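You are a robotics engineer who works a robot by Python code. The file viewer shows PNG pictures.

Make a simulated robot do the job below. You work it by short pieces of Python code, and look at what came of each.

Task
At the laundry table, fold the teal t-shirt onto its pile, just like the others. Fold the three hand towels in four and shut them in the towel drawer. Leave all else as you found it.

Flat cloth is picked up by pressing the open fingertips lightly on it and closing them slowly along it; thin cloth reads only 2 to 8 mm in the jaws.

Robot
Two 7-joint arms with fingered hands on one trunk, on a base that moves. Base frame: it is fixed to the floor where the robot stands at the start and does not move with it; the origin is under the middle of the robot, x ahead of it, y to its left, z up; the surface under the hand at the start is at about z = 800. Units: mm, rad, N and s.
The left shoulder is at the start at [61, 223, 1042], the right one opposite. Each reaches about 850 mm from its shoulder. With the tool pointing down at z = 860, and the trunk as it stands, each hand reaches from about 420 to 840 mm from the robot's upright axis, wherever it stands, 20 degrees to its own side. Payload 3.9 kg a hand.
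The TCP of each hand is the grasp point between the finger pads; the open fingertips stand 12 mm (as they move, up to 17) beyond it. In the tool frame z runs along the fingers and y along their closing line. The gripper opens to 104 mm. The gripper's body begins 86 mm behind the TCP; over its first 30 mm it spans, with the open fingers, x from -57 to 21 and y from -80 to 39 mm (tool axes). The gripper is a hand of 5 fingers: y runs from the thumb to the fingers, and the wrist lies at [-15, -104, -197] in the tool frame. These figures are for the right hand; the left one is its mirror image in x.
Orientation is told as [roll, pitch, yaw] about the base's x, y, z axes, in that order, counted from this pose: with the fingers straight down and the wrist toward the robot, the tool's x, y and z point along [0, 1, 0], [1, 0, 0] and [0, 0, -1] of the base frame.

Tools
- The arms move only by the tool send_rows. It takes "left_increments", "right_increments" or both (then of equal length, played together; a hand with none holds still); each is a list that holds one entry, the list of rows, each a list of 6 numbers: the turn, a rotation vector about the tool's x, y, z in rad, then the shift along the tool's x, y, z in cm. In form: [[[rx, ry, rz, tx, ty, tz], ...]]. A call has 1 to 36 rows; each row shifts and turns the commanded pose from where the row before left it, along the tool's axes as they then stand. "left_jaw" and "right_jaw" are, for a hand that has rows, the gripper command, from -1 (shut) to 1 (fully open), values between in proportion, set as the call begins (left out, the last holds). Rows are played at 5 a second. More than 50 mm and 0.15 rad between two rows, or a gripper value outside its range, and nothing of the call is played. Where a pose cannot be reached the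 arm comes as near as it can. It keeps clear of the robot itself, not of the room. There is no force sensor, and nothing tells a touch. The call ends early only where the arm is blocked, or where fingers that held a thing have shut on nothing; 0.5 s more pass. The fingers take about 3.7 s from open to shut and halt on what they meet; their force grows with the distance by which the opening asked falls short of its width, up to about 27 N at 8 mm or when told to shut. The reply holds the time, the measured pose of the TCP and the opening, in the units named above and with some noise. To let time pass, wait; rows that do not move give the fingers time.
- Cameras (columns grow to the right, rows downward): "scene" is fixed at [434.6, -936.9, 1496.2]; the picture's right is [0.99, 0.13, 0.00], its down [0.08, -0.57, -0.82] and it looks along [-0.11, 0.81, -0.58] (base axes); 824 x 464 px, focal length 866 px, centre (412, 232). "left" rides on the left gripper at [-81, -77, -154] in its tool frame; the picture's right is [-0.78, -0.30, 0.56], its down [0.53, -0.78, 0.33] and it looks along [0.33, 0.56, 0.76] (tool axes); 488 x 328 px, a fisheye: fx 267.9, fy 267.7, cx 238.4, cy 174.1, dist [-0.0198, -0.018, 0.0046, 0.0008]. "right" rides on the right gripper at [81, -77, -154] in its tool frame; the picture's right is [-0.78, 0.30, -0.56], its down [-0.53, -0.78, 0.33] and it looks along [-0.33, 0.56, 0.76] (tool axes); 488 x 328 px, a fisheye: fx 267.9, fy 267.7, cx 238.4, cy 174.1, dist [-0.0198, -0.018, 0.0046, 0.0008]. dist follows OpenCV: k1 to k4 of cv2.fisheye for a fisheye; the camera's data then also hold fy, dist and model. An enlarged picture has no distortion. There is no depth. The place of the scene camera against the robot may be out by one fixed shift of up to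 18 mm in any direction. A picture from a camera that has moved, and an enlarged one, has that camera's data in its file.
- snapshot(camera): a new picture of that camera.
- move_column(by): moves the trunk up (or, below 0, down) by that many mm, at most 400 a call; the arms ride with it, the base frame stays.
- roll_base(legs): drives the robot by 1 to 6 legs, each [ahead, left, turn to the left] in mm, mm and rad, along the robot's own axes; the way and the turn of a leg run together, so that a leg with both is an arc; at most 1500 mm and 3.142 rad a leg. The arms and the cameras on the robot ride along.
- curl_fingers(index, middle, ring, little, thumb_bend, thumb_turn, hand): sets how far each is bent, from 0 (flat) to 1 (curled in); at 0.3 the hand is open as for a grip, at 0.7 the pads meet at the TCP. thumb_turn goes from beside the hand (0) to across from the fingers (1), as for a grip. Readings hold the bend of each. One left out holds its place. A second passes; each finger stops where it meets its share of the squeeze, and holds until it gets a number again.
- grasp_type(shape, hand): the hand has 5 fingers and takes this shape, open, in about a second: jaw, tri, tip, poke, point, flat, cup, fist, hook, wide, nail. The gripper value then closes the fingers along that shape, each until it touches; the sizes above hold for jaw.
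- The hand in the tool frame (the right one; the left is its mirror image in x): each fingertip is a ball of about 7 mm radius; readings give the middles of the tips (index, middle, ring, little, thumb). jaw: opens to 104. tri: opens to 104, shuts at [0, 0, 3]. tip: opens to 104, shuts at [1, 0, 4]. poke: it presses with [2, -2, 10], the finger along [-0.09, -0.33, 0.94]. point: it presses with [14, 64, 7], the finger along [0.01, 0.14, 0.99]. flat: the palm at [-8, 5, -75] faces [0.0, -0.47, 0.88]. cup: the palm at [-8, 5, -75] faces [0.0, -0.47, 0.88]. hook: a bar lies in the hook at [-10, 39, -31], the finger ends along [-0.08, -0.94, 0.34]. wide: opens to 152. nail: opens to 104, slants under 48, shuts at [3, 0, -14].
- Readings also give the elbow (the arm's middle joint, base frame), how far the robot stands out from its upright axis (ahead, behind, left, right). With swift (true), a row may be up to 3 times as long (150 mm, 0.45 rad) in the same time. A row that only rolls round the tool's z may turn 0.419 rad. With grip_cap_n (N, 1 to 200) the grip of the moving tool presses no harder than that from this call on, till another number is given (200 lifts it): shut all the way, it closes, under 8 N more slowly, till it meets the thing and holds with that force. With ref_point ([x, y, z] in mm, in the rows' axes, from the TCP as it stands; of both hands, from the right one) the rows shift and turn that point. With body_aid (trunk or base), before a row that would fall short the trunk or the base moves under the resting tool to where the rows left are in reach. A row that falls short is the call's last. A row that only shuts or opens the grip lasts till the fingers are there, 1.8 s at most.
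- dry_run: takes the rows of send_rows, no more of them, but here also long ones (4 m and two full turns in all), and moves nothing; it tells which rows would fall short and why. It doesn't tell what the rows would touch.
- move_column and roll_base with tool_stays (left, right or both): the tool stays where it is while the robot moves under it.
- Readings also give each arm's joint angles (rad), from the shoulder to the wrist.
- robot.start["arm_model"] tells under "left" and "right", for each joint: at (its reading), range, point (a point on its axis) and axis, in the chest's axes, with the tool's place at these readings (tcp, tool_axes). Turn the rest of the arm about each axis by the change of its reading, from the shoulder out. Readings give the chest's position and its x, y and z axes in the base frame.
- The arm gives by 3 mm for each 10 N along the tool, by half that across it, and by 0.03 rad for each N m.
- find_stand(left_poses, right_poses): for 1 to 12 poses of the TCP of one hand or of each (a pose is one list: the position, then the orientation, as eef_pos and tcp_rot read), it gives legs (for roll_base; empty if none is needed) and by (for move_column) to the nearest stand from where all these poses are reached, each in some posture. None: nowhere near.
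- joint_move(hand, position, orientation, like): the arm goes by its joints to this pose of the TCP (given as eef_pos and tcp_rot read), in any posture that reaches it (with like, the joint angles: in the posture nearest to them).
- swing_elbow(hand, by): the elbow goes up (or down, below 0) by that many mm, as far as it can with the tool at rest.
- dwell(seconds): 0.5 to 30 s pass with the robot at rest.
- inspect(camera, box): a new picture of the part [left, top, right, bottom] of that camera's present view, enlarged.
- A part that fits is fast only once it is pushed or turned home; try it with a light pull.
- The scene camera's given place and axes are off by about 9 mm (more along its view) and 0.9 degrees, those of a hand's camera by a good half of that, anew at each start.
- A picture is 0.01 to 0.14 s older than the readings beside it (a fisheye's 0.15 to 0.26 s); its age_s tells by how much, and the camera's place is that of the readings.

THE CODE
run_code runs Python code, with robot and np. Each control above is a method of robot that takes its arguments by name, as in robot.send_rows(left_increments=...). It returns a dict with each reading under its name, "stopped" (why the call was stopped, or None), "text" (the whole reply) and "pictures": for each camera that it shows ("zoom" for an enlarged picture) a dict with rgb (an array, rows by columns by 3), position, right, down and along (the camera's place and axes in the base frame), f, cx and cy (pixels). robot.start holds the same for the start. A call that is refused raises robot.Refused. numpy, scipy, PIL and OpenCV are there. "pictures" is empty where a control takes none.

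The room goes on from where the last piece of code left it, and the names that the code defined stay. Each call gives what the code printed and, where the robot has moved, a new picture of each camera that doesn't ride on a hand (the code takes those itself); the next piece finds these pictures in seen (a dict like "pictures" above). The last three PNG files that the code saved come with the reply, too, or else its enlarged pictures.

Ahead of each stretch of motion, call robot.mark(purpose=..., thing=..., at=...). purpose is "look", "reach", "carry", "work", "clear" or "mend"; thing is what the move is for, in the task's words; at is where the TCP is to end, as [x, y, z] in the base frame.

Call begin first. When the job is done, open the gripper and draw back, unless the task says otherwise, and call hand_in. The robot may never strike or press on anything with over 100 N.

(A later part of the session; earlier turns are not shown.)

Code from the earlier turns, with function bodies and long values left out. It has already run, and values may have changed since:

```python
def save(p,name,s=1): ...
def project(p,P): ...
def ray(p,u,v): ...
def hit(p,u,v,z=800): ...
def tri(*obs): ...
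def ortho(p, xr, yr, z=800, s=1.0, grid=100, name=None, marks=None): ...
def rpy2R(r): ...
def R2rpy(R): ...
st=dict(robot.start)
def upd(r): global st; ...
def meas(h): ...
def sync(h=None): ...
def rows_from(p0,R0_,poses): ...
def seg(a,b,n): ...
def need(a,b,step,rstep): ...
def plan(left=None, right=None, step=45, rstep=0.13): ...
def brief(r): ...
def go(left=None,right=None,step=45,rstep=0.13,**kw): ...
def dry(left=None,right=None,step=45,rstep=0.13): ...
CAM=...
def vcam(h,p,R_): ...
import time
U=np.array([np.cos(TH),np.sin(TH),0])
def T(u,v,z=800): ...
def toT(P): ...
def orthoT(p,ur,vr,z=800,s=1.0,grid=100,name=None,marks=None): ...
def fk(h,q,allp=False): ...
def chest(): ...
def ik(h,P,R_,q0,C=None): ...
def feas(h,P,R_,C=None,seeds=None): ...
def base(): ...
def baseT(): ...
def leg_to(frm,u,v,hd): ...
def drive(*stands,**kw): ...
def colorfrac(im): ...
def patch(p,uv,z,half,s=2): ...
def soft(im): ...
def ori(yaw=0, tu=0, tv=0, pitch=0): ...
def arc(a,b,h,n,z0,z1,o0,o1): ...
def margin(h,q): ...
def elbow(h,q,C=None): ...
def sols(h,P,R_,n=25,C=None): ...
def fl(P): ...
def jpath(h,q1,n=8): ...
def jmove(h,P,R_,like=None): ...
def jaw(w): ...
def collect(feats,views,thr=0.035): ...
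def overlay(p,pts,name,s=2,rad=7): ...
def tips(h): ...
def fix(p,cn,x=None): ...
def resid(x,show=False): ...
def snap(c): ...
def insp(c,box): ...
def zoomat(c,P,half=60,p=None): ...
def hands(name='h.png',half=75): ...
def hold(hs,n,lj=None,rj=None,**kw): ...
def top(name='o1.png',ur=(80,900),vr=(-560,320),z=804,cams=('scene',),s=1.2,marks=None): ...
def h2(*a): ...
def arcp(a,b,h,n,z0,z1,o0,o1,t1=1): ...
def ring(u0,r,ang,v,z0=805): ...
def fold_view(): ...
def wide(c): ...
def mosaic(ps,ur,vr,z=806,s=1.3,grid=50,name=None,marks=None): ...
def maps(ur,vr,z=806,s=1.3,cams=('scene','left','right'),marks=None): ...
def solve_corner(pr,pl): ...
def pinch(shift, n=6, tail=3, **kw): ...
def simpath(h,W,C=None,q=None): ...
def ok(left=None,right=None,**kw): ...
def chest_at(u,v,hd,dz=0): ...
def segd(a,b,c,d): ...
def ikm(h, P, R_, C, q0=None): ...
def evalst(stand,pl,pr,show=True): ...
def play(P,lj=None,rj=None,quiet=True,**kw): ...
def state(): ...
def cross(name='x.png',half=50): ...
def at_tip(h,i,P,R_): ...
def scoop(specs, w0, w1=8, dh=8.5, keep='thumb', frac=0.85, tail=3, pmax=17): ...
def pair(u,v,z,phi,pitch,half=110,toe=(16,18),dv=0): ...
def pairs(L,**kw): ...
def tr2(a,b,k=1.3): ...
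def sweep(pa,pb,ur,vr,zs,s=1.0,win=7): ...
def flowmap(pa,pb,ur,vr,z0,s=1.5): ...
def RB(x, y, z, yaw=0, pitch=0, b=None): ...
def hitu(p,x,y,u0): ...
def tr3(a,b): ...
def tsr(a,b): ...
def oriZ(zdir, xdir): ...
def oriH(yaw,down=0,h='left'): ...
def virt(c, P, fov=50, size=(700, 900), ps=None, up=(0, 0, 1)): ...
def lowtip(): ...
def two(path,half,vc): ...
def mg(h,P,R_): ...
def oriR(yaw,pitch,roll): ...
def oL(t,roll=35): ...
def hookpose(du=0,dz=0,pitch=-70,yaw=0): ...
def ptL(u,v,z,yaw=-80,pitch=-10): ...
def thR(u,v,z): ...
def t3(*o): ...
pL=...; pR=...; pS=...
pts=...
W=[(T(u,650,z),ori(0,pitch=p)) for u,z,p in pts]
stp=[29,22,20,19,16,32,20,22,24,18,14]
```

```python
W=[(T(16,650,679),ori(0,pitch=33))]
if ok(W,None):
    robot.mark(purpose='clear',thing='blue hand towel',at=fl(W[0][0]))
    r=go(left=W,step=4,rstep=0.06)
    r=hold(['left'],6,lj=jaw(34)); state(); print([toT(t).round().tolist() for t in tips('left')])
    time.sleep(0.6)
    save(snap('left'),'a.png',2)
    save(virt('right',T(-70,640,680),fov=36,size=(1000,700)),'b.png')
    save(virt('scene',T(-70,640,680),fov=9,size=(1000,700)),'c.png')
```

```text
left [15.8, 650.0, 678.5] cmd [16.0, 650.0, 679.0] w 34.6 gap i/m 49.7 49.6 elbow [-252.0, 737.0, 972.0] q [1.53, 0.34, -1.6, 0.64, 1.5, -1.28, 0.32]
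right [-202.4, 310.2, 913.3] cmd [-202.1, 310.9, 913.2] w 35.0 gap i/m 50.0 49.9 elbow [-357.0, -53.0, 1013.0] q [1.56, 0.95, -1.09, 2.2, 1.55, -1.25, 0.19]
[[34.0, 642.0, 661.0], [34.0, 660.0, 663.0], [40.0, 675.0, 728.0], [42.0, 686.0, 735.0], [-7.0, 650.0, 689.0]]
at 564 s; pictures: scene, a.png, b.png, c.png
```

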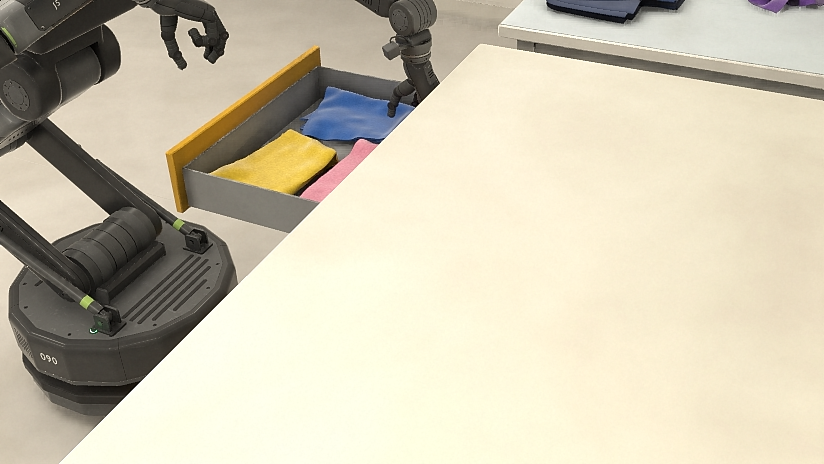

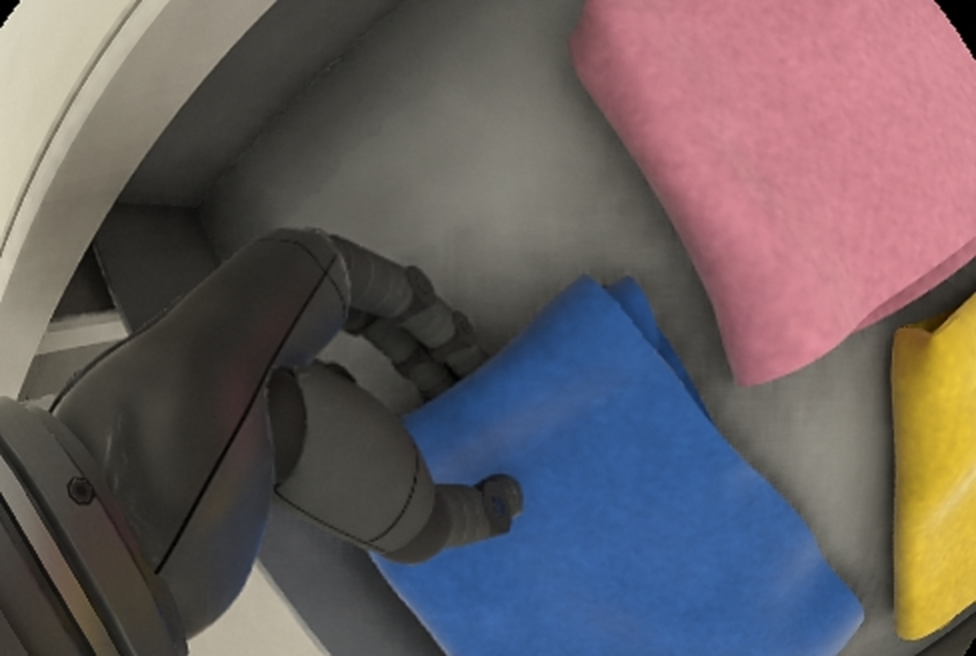

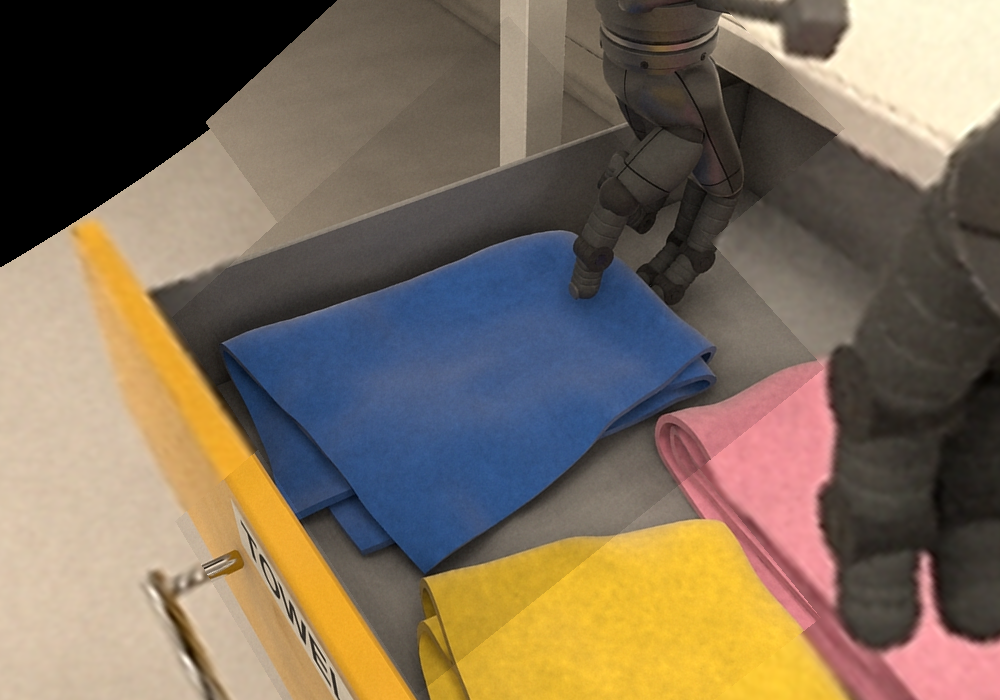

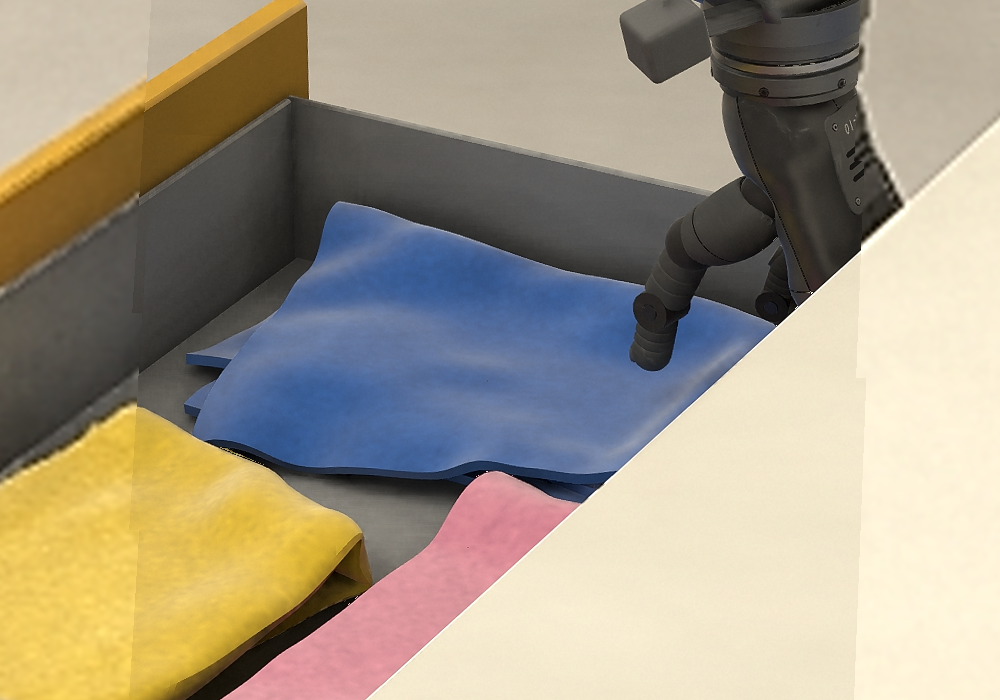

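```python
W=[(T(31,650,682),ori(0,pitch=20)),(T(42,650,694),ori(0,pitch=10)),(T(25,650,745),ori(0,pitch=3)),(T(-40,660,840),ori(-15,pitch=-5))]
if ok(W,None,step=[8,8,20,35]):
    robot.mark(purpose='clear',thing='blue hand towel',at=fl(W[-1][0]))
    r=go(left=W,step=[8,8,20,35]); state()
    time.sleep(0.6)
    pL=snap('left'); save(pL,'a.png',2)
    pR=virt('right',T(-70,640,680),fov=36,size=(1000,700)); save(pR,'b.png')
    mosaic(wide('left')[::-1],(-280,220),(230,780),z=660,s=1.7,name='c.png')
```

```text
left [-40.8, 660.8, 839.9] cmd [-40.0, 660.0, 840.0] w 34.6 gap i/m 49.7 49.6 elbow [-372.0, 918.0, 1048.0] q [1.79, 1.02, -1.66, 1.86, 1.09, -0.92, 0.75]
right [-202.5, 310.9, 913.3] cmd [-202.1, 310.9, 913.2] w 35.0 gap i/m 50.0 49.9 elbow [-357.0, -53.0, 1012.0] q [1.56, 0.95, -1.1, 2.19, 1.55, -1.25, 0.19]
at 567 s; pictures: scene, a.png, b.png, c.png
```

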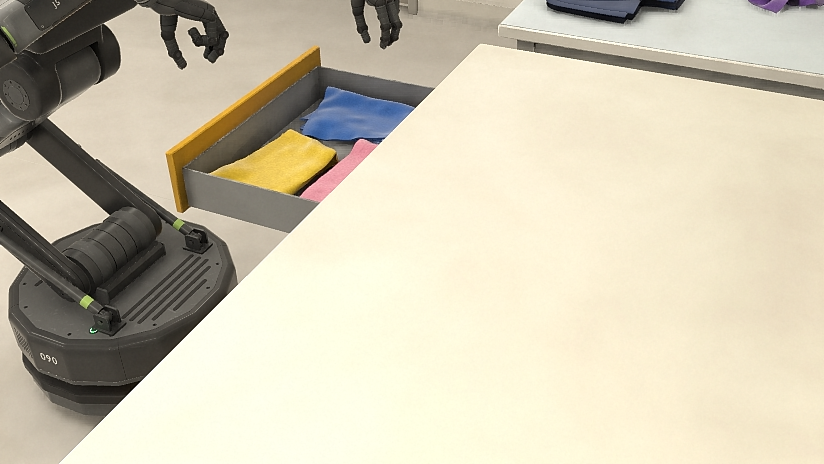

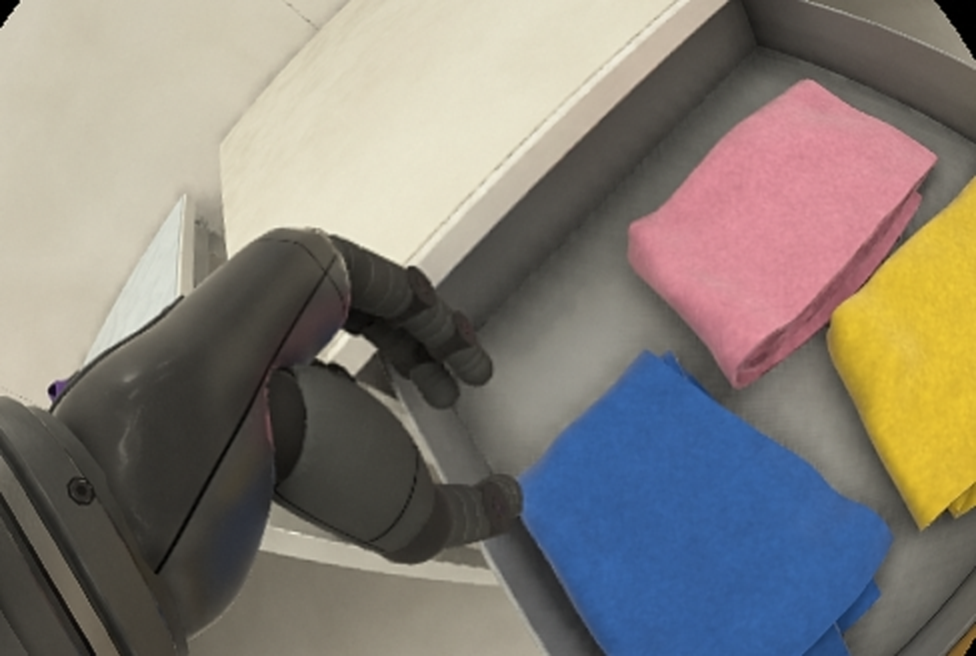

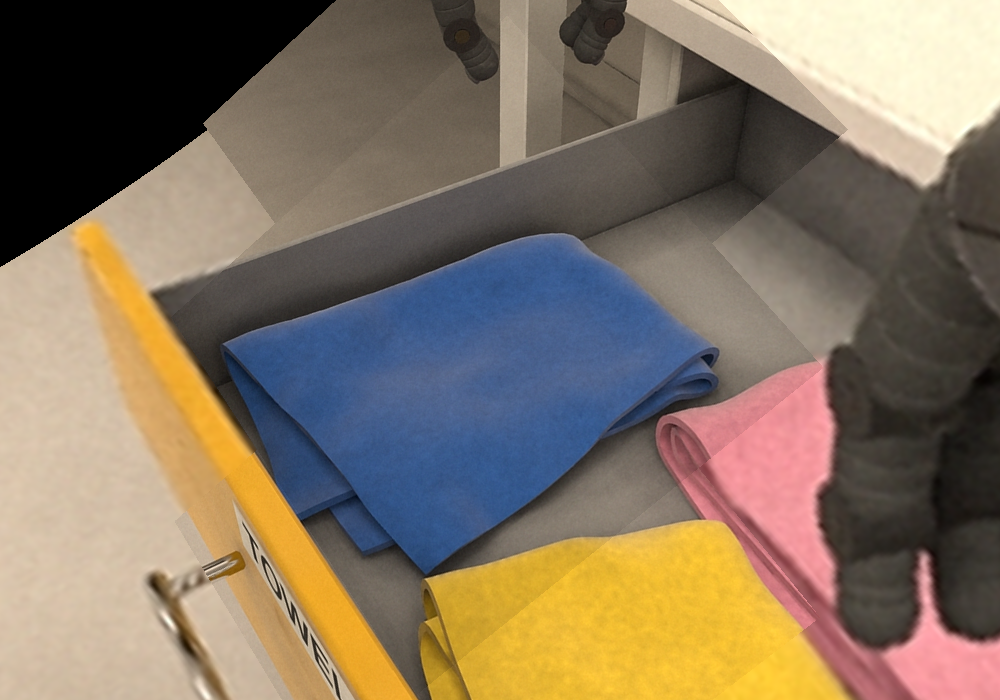

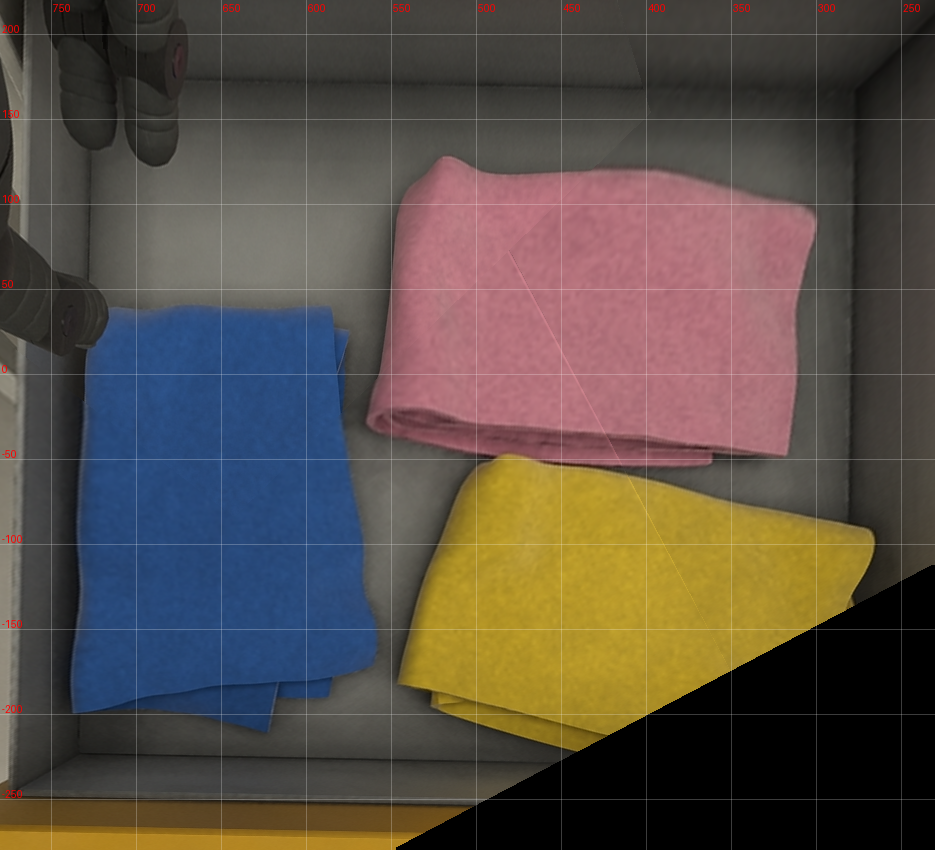

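```python
pS=virt('scene',T(-90,560,680),fov=11,size=(1100,760)); save(pS,'a.png')
pR=virt('right',T(-160,640,670),fov=20,size=(1000,760)); save(pR,'b.png')
pL=virt('left',T(-140,640,670),fov=38,size=(1000,760),up=tuple(U)); save(pL,'c.png')
```

```text
at 567 s; pictures: a.png, b.png, c.png
```

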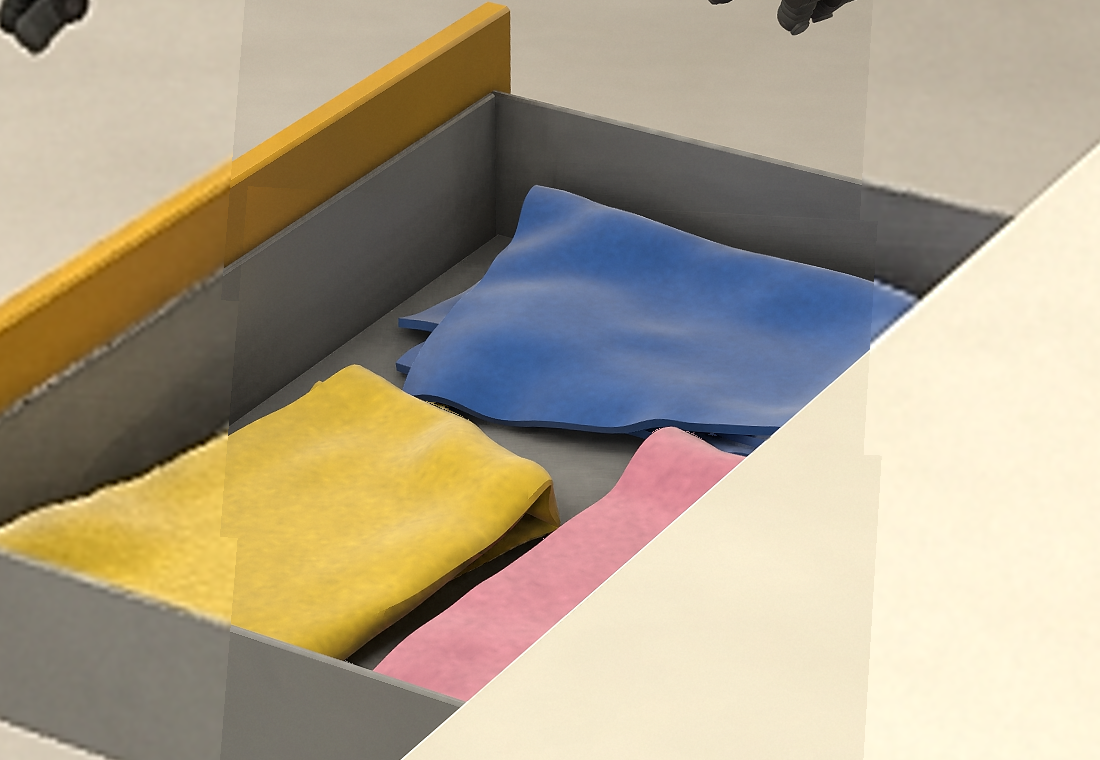

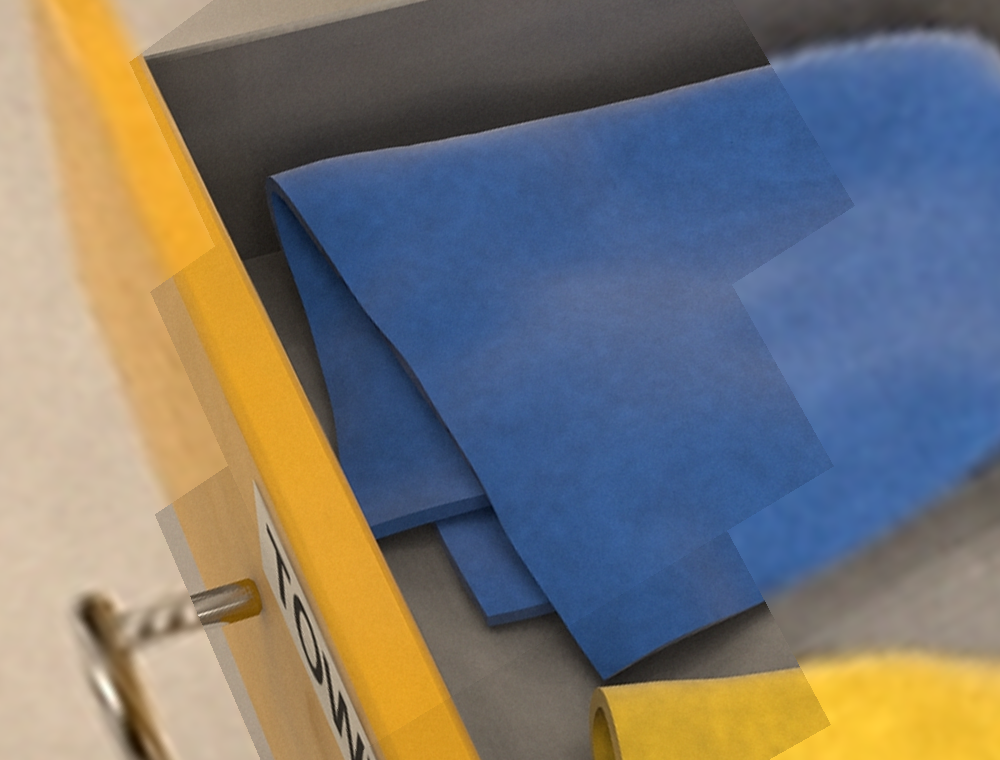

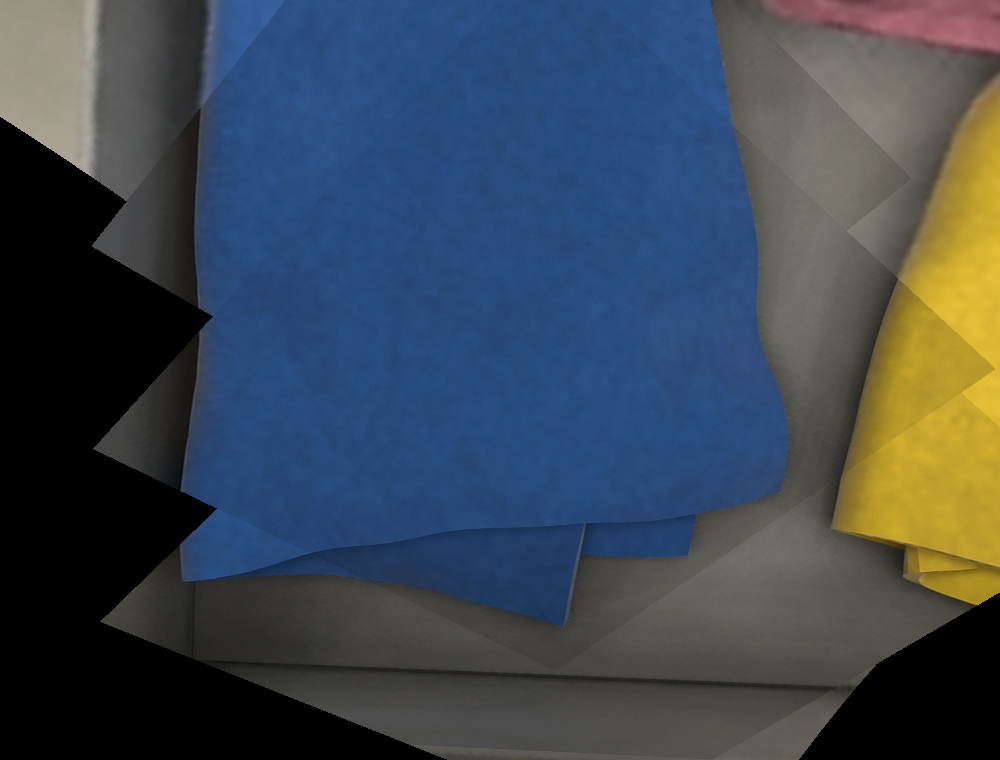

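```python
t3((pS,400,322),(pL,563,626))
t3((pS,397,367),(pR,490,622),(pL,688,555))
t3((pR,605,678),(pL,780,491))
t3((pS,535,187),(pR,271,178),(pL,183,581))
Rg=ori(-82,tu=-10,pitch=-1.5)
W=[(T(-120,630,810),ori(-52,tu=-5,pitch=-3)),(T(-188,603,730),Rg)]
simpath('left',W+[(T(-192,602,659),Rg)])
for P,R_ in [(T(-192,602,659),Rg),(T(-196,590,659),Rg)]:
    print('cam',toT(P+R_@CAM['left']['pos']).round(),[toT(P+R_@np.array(c)).round().tolist() for c in [(-24,-80,-86),(-24,39,-86),(-24,60,-45),(-12,-68,-70),(-24,-80,-116)]])
print(ok(W,None))
```

```text
[-211.  624.  649.] [1.8, 1.8]
[-188.  585.  649.] [1.3, 2.4, 3.3]
[-170.  558.  650.] [2.4, 2.4]
[-195.  726.  683.] [0.9, 2.5, 2.5]
left [-120.  630.  810.] err 0.0 0.0 q [ 1.64  1.08 -1.55  1.87  1.66 -0.89 -0.16] elbow [-389.  930. 1024.] wrist [-162.  730. 1006.]
left [-188.  603.  730.] err 0.0 0.0 q [ 1.43  0.99 -1.53  1.78  1.94 -0.99 -0.79] elbow [-374.  914.  981.] wrist [-155.  714.  922.]
left [-192.  602.  659.] err 0.0 0.0 q [ 1.3   0.94 -1.57  1.69  1.9  -0.89 -0.9 ] elbow [-372.  903.  951.] wrist [-159.  713.  851.]
cam [-256.  671.  825.] [[-212.0, 680.0, 748.0], [-195.0, 562.0, 748.0], [-199.0, 540.0, 708.0], [-201.0, 669.0, 730.0], [-207.0, 681.0, 777.0]]
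cam [-260.  659.  825.] [[-216.0, 668.0, 748.0], [-199.0, 550.0, 748.0], [-203.0, 528.0, 708.0], [-205.0, 657.0, 730.0], [-211.0, 669.0, 777.0]]
True
at 567 s; pictures: scene
```

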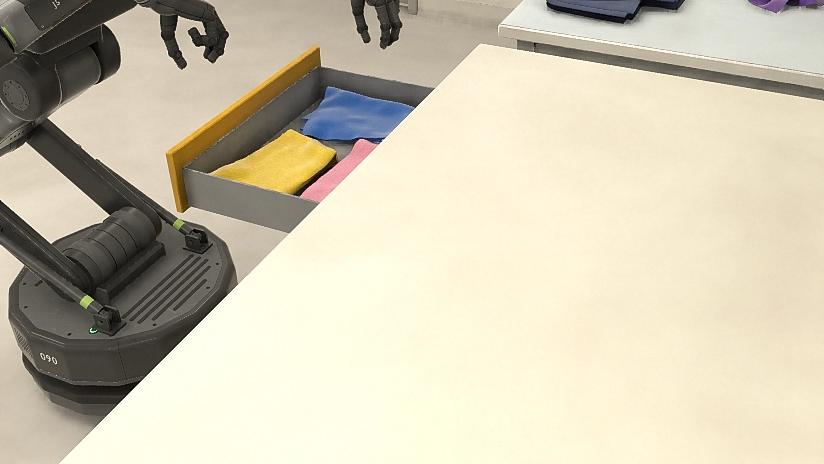

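```python
robot.mark(purpose='mend',thing='blue hand towel',at=fl(T(-190,602,660)))
upd(robot.grasp_type(shape='jaw',hand='left'))
W=[(T(-120,630,810),ori(-52,tu=-5,pitch=-3)),(T(-182,604,745),Rg),(T(-188,603,700),Rg)]
r=go(left=W,step=[35,30,18],lj=jaw(54)); state(); print(st['left_fingertips']); print([toT(t).round().tolist() for t in tips('left')])
time.sleep(0.5)
pL=snap('left'); save(pL,'a.png',2)
mosaic([zoomat('left',T(-185,600,650),70)]+wide('left')[::-1],(-260,-60),(500,760),z=649,s=3.4,name='c.png',marks=[toT(t)[:2] for t in tips('left')])
```

```text
left [-188.6, 603.0, 699.5] cmd [-188.0, 603.0, 700.0] w 54.0 gap i/m 68.6 68.7 elbow [-369.0, 909.0, 984.0] q [1.46, 0.98, -1.66, 1.75, 1.98, -0.9, -0.86]
right [-202.3, 310.8, 913.4] cmd [-202.1, 310.9, 913.2] w 35.0 gap i/m 50.0 49.9 elbow [-357.0, -53.0, 1012.0] q [1.56, 0.95, -1.09, 2.19, 1.55, -1.25, 0.19]
[[-5.7, 33.9, 4.3], [10.7, 33.5, 3.4], [27.3, 35.7, 1.2], [41.8, 35.3, -12.2], [0.4, -34.4, 2.3]]
[[-190.0, 569.0, 696.0], [-174.0, 571.0, 694.0], [-157.0, 571.0, 694.0], [-141.0, 574.0, 704.0], [-194.0, 637.0, 697.0]]
at 571 s; pictures: scene, a.png, c.png
```

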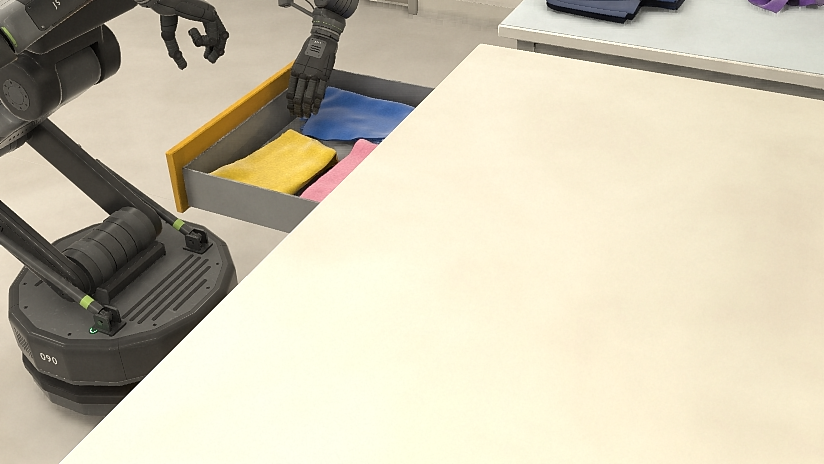

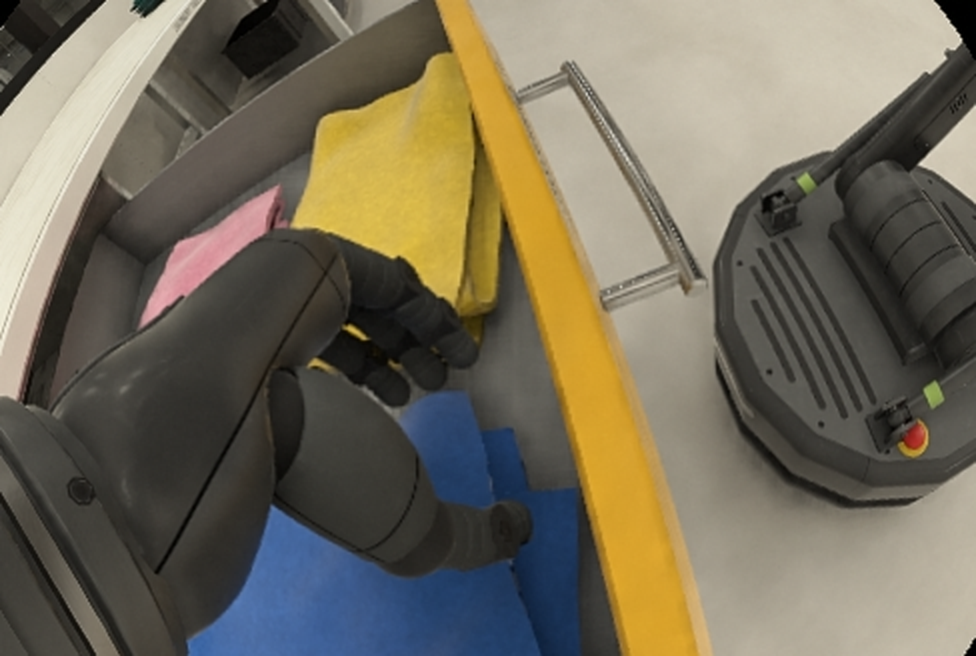

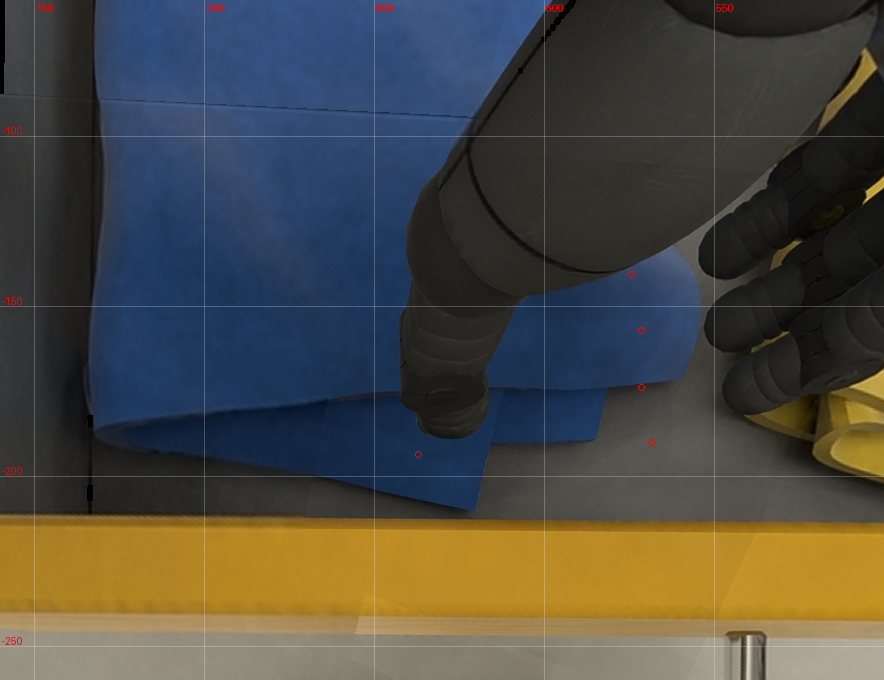

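```python
Rg=ori(-82,tu=-10,pitch=-4)
r=go(left=[(T(-193,600.5,675),Rg),(T(-193.5,600,663),Rg),(T(-193.5,600,658.2),Rg)],step=[14,7,3]); state(); print([toT(t).round(1).tolist() for t in tips('left')])
time.sleep(0.5)
save(zoomat('left',T(-185,600,650),70),'a.png',1.8)
save(virt('scene',T(-170,620,670),fov=5,size=(1000,700)),'b.png')
```

```text
left [-193.9, 600.4, 659.8] cmd [-193.5, 600.0, 658.2] w 54.0 gap i/m 68.6 68.7 elbow [-373.0, 906.0, 962.0] q [1.35, 0.96, -1.65, 1.7, 1.98, -0.82, -0.96]
right [-202.6, 310.6, 913.4] cmd [-202.1, 310.9, 913.2] w 35.0 gap i/m 50.0 49.9 elbow [-357.0, -53.0, 1012.0] q [1.56, 0.95, -1.1, 2.19, 1.55, -1.25, 0.19]
[[-195.0, 565.8, 657.8], [-179.0, 568.6, 656.0], [-162.3, 571.5, 656.4], [-145.8, 572.3, 666.2], [-199.1, 634.3, 656.1]]
at 573 s; pictures: scene, a.png, b.png
```

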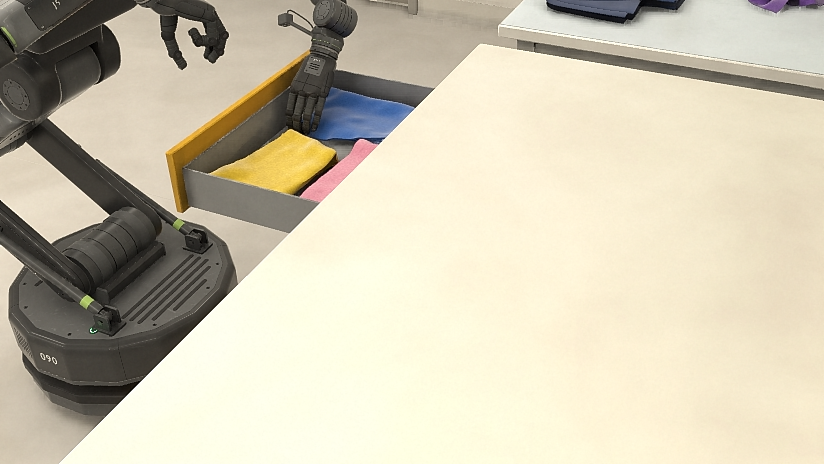

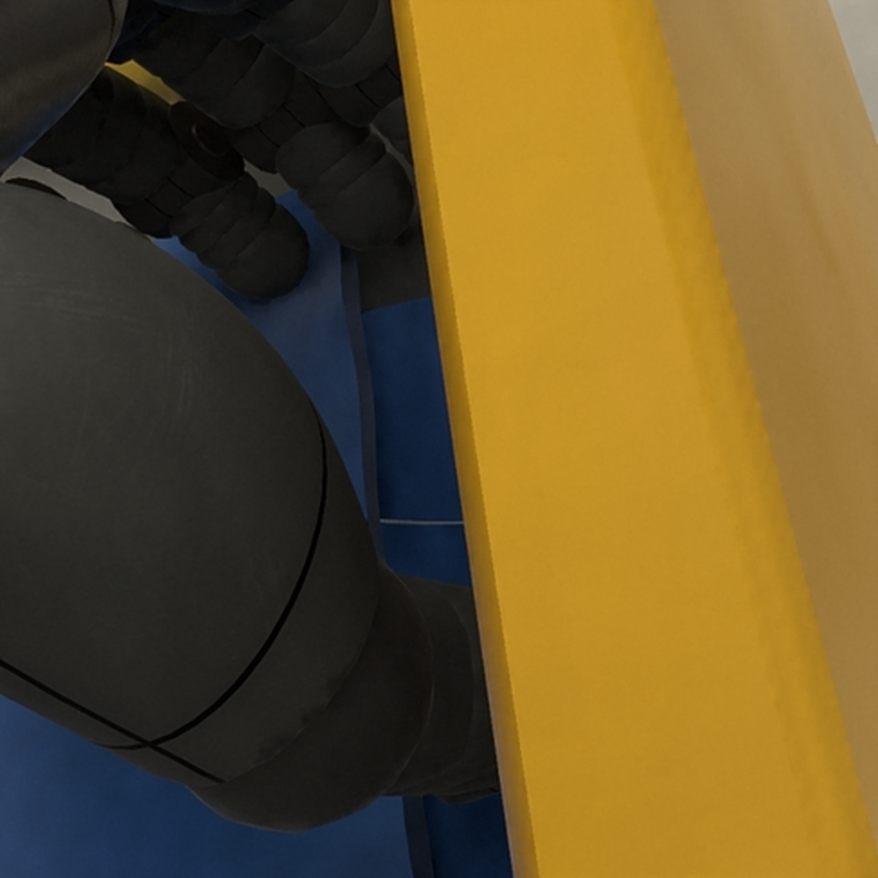

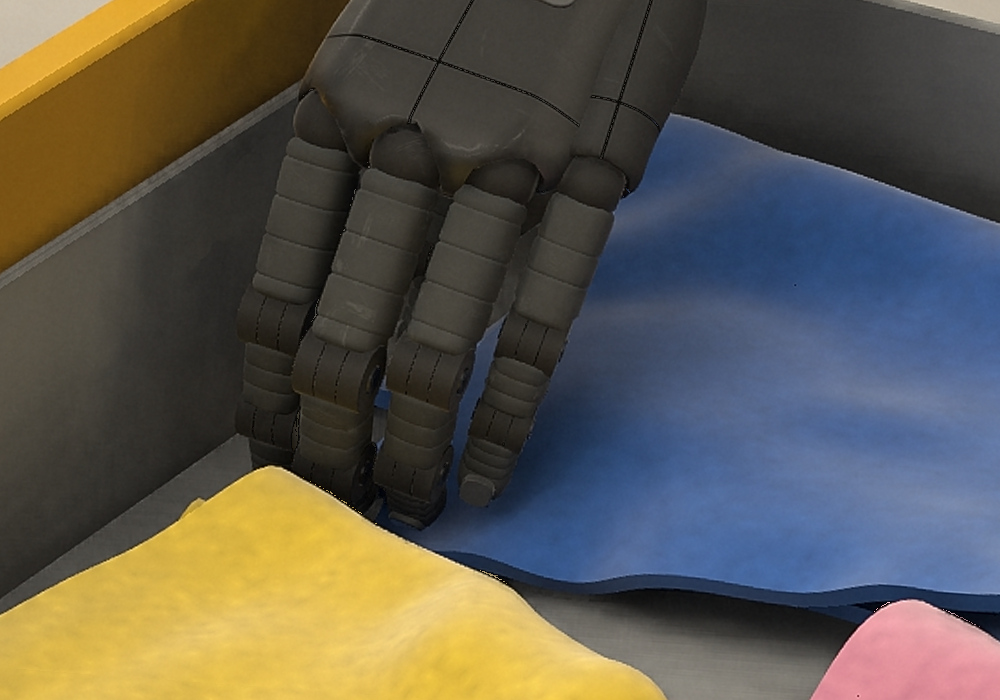

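```python
robot.mark(purpose='mend',thing='blue hand towel',at=fl(T(-195,585,658.2)))
P=[(T(-193.5-1.5*min(1,(i+1)/7),600-15*min(1,(i+1)/7),658.2),Rg) for i in range(9)]
r=play({'left':P},lj=jaw(13)); state(); print([toT(t).round(1).tolist() for t in tips('left')])
time.sleep(0.5)
save(snap('left'),'a.png',2)
save(virt('scene',T(-130,620,670),fov=7,size=(1000,700)),'b.png')
save(virt('right',T(-140,640,670),fov=24,size=(1000,760)),'c.png')
```

```text
left [-195.6, 584.5, 659.1] cmd [-195.0, 585.0, 658.2] w 4.6 gap i/m 16.5 20.1 elbow [-365.0, 900.0, 963.0] q [1.37, 0.94, -1.68, 1.72, 1.97, -0.78, -0.92]
right [-202.6, 310.5, 913.4] cmd [-202.1, 310.9, 913.2] w 35.0 gap i/m 50.0 49.9 elbow [-357.0, -53.0, 1013.0] q [1.56, 0.95, -1.1, 2.19, 1.55, -1.25, 0.19]
[[-201.1, 578.1, 657.6], [-184.6, 579.8, 653.7], [-168.2, 587.3, 654.5], [-150.7, 587.6, 663.1], [-197.9, 594.3, 657.6]]
at 575 s; pictures: scene, a.png, b.png, c.png
```

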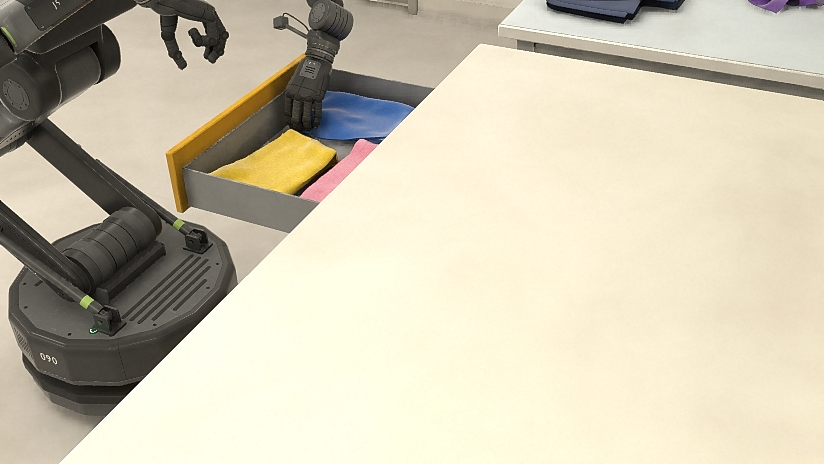

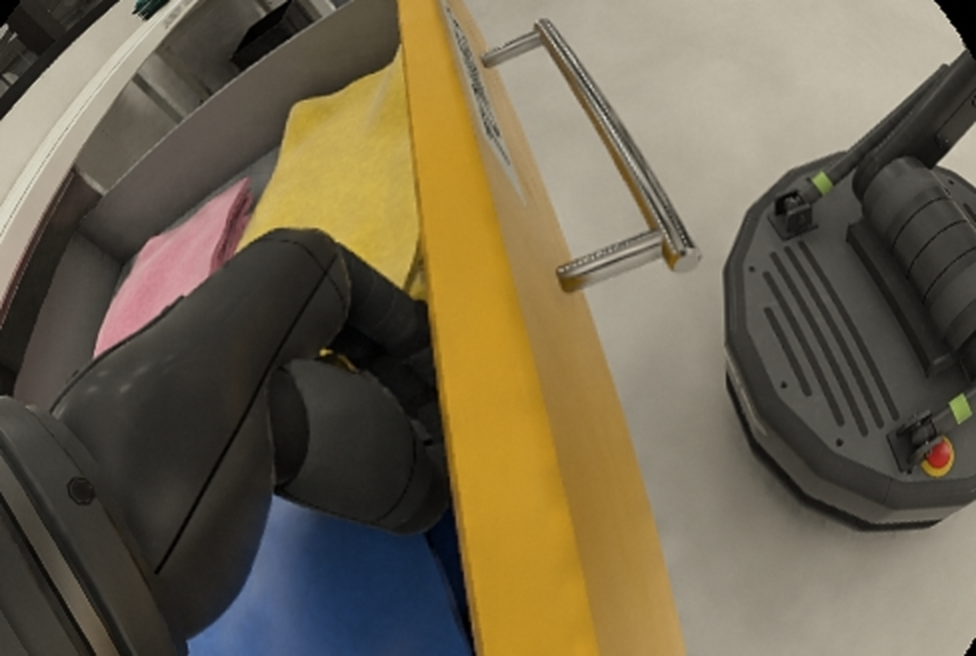

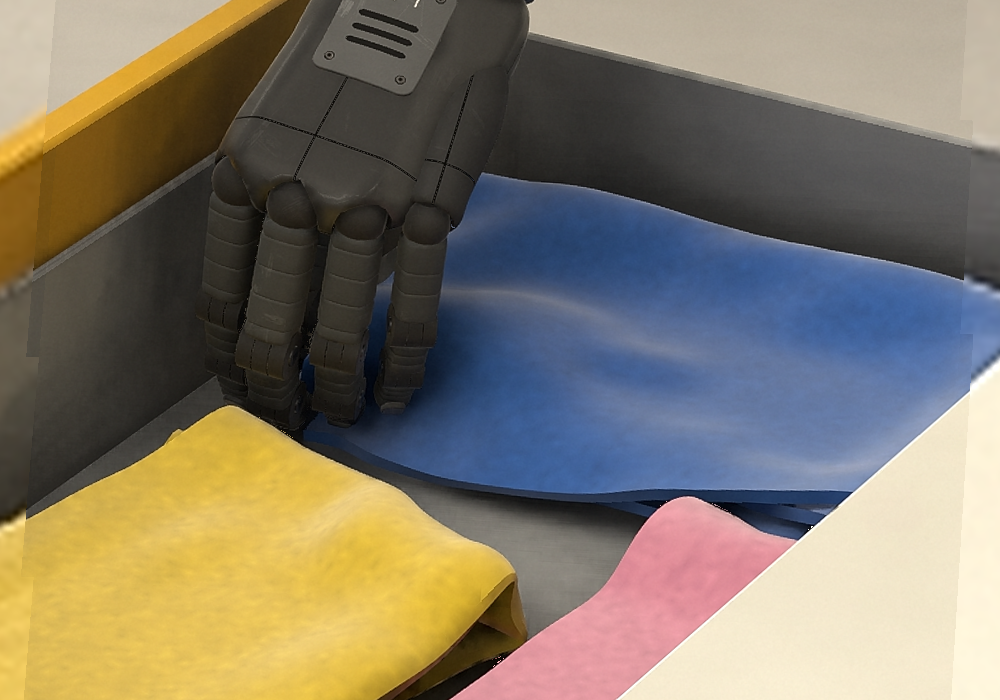

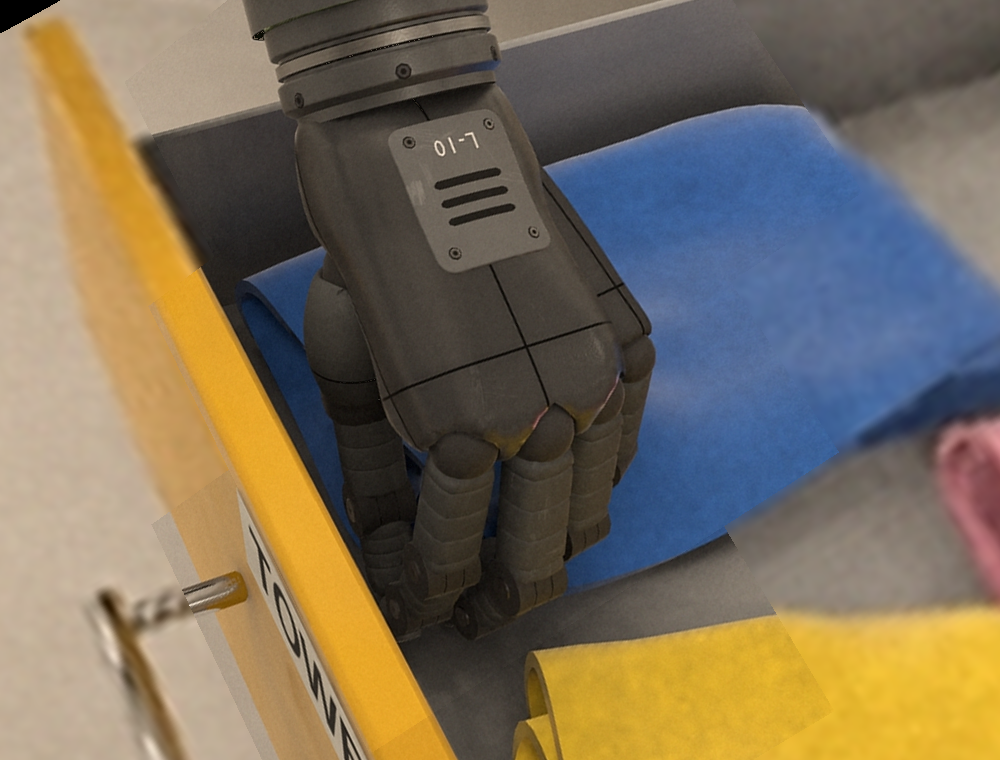

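```python
robot.mark(purpose='clear',thing='blue hand towel',at=fl(T(-170,610,790)))
r=go(left=[(T(-195,585,665),Rg)],step=4)
r=play({'left':[(T(-195,585,668),Rg),(T(-195,585,672),Rg),(T(-195,585,678),Rg),(T(-194,586,690),Rg),(T(-191,590,715),Rg),(T(-184,598,750),Rg),(T(-176,606,785),Rg)]},lj=jaw(40)); state()
time.sleep(0.5)
mosaic([zoomat('left',T(-185,600,650),60)]+wide('left')[::-1],(-260,100),(480,760),z=655,s=2.6,name='a.png')
save(virt('scene',T(-130,620,670),fov=7,size=(1000,700)),'b.png')
save(virt('right',T(-110,640,670),fov=26,size=(1000,760)),'c.png')
```

```text
left [-176.9, 606.5, 784.5] cmd [-176.0, 606.0, 785.0] w 40.3 gap i/m 55.4 56.4 elbow [-377.0, 919.0, 1014.0] q [1.59, 1.03, -1.59, 1.79, 2.07, -1.03, -0.81]
right [-202.6, 310.8, 913.3] cmd [-202.1, 310.9, 913.2] w 35.0 gap i/m 50.0 49.9 elbow [-359.0, -52.0, 1013.0] q [1.56, 0.95, -1.1, 2.19, 1.55, -1.25, 0.19]
at 577 s; pictures: scene, a.png, b.png, c.png
```

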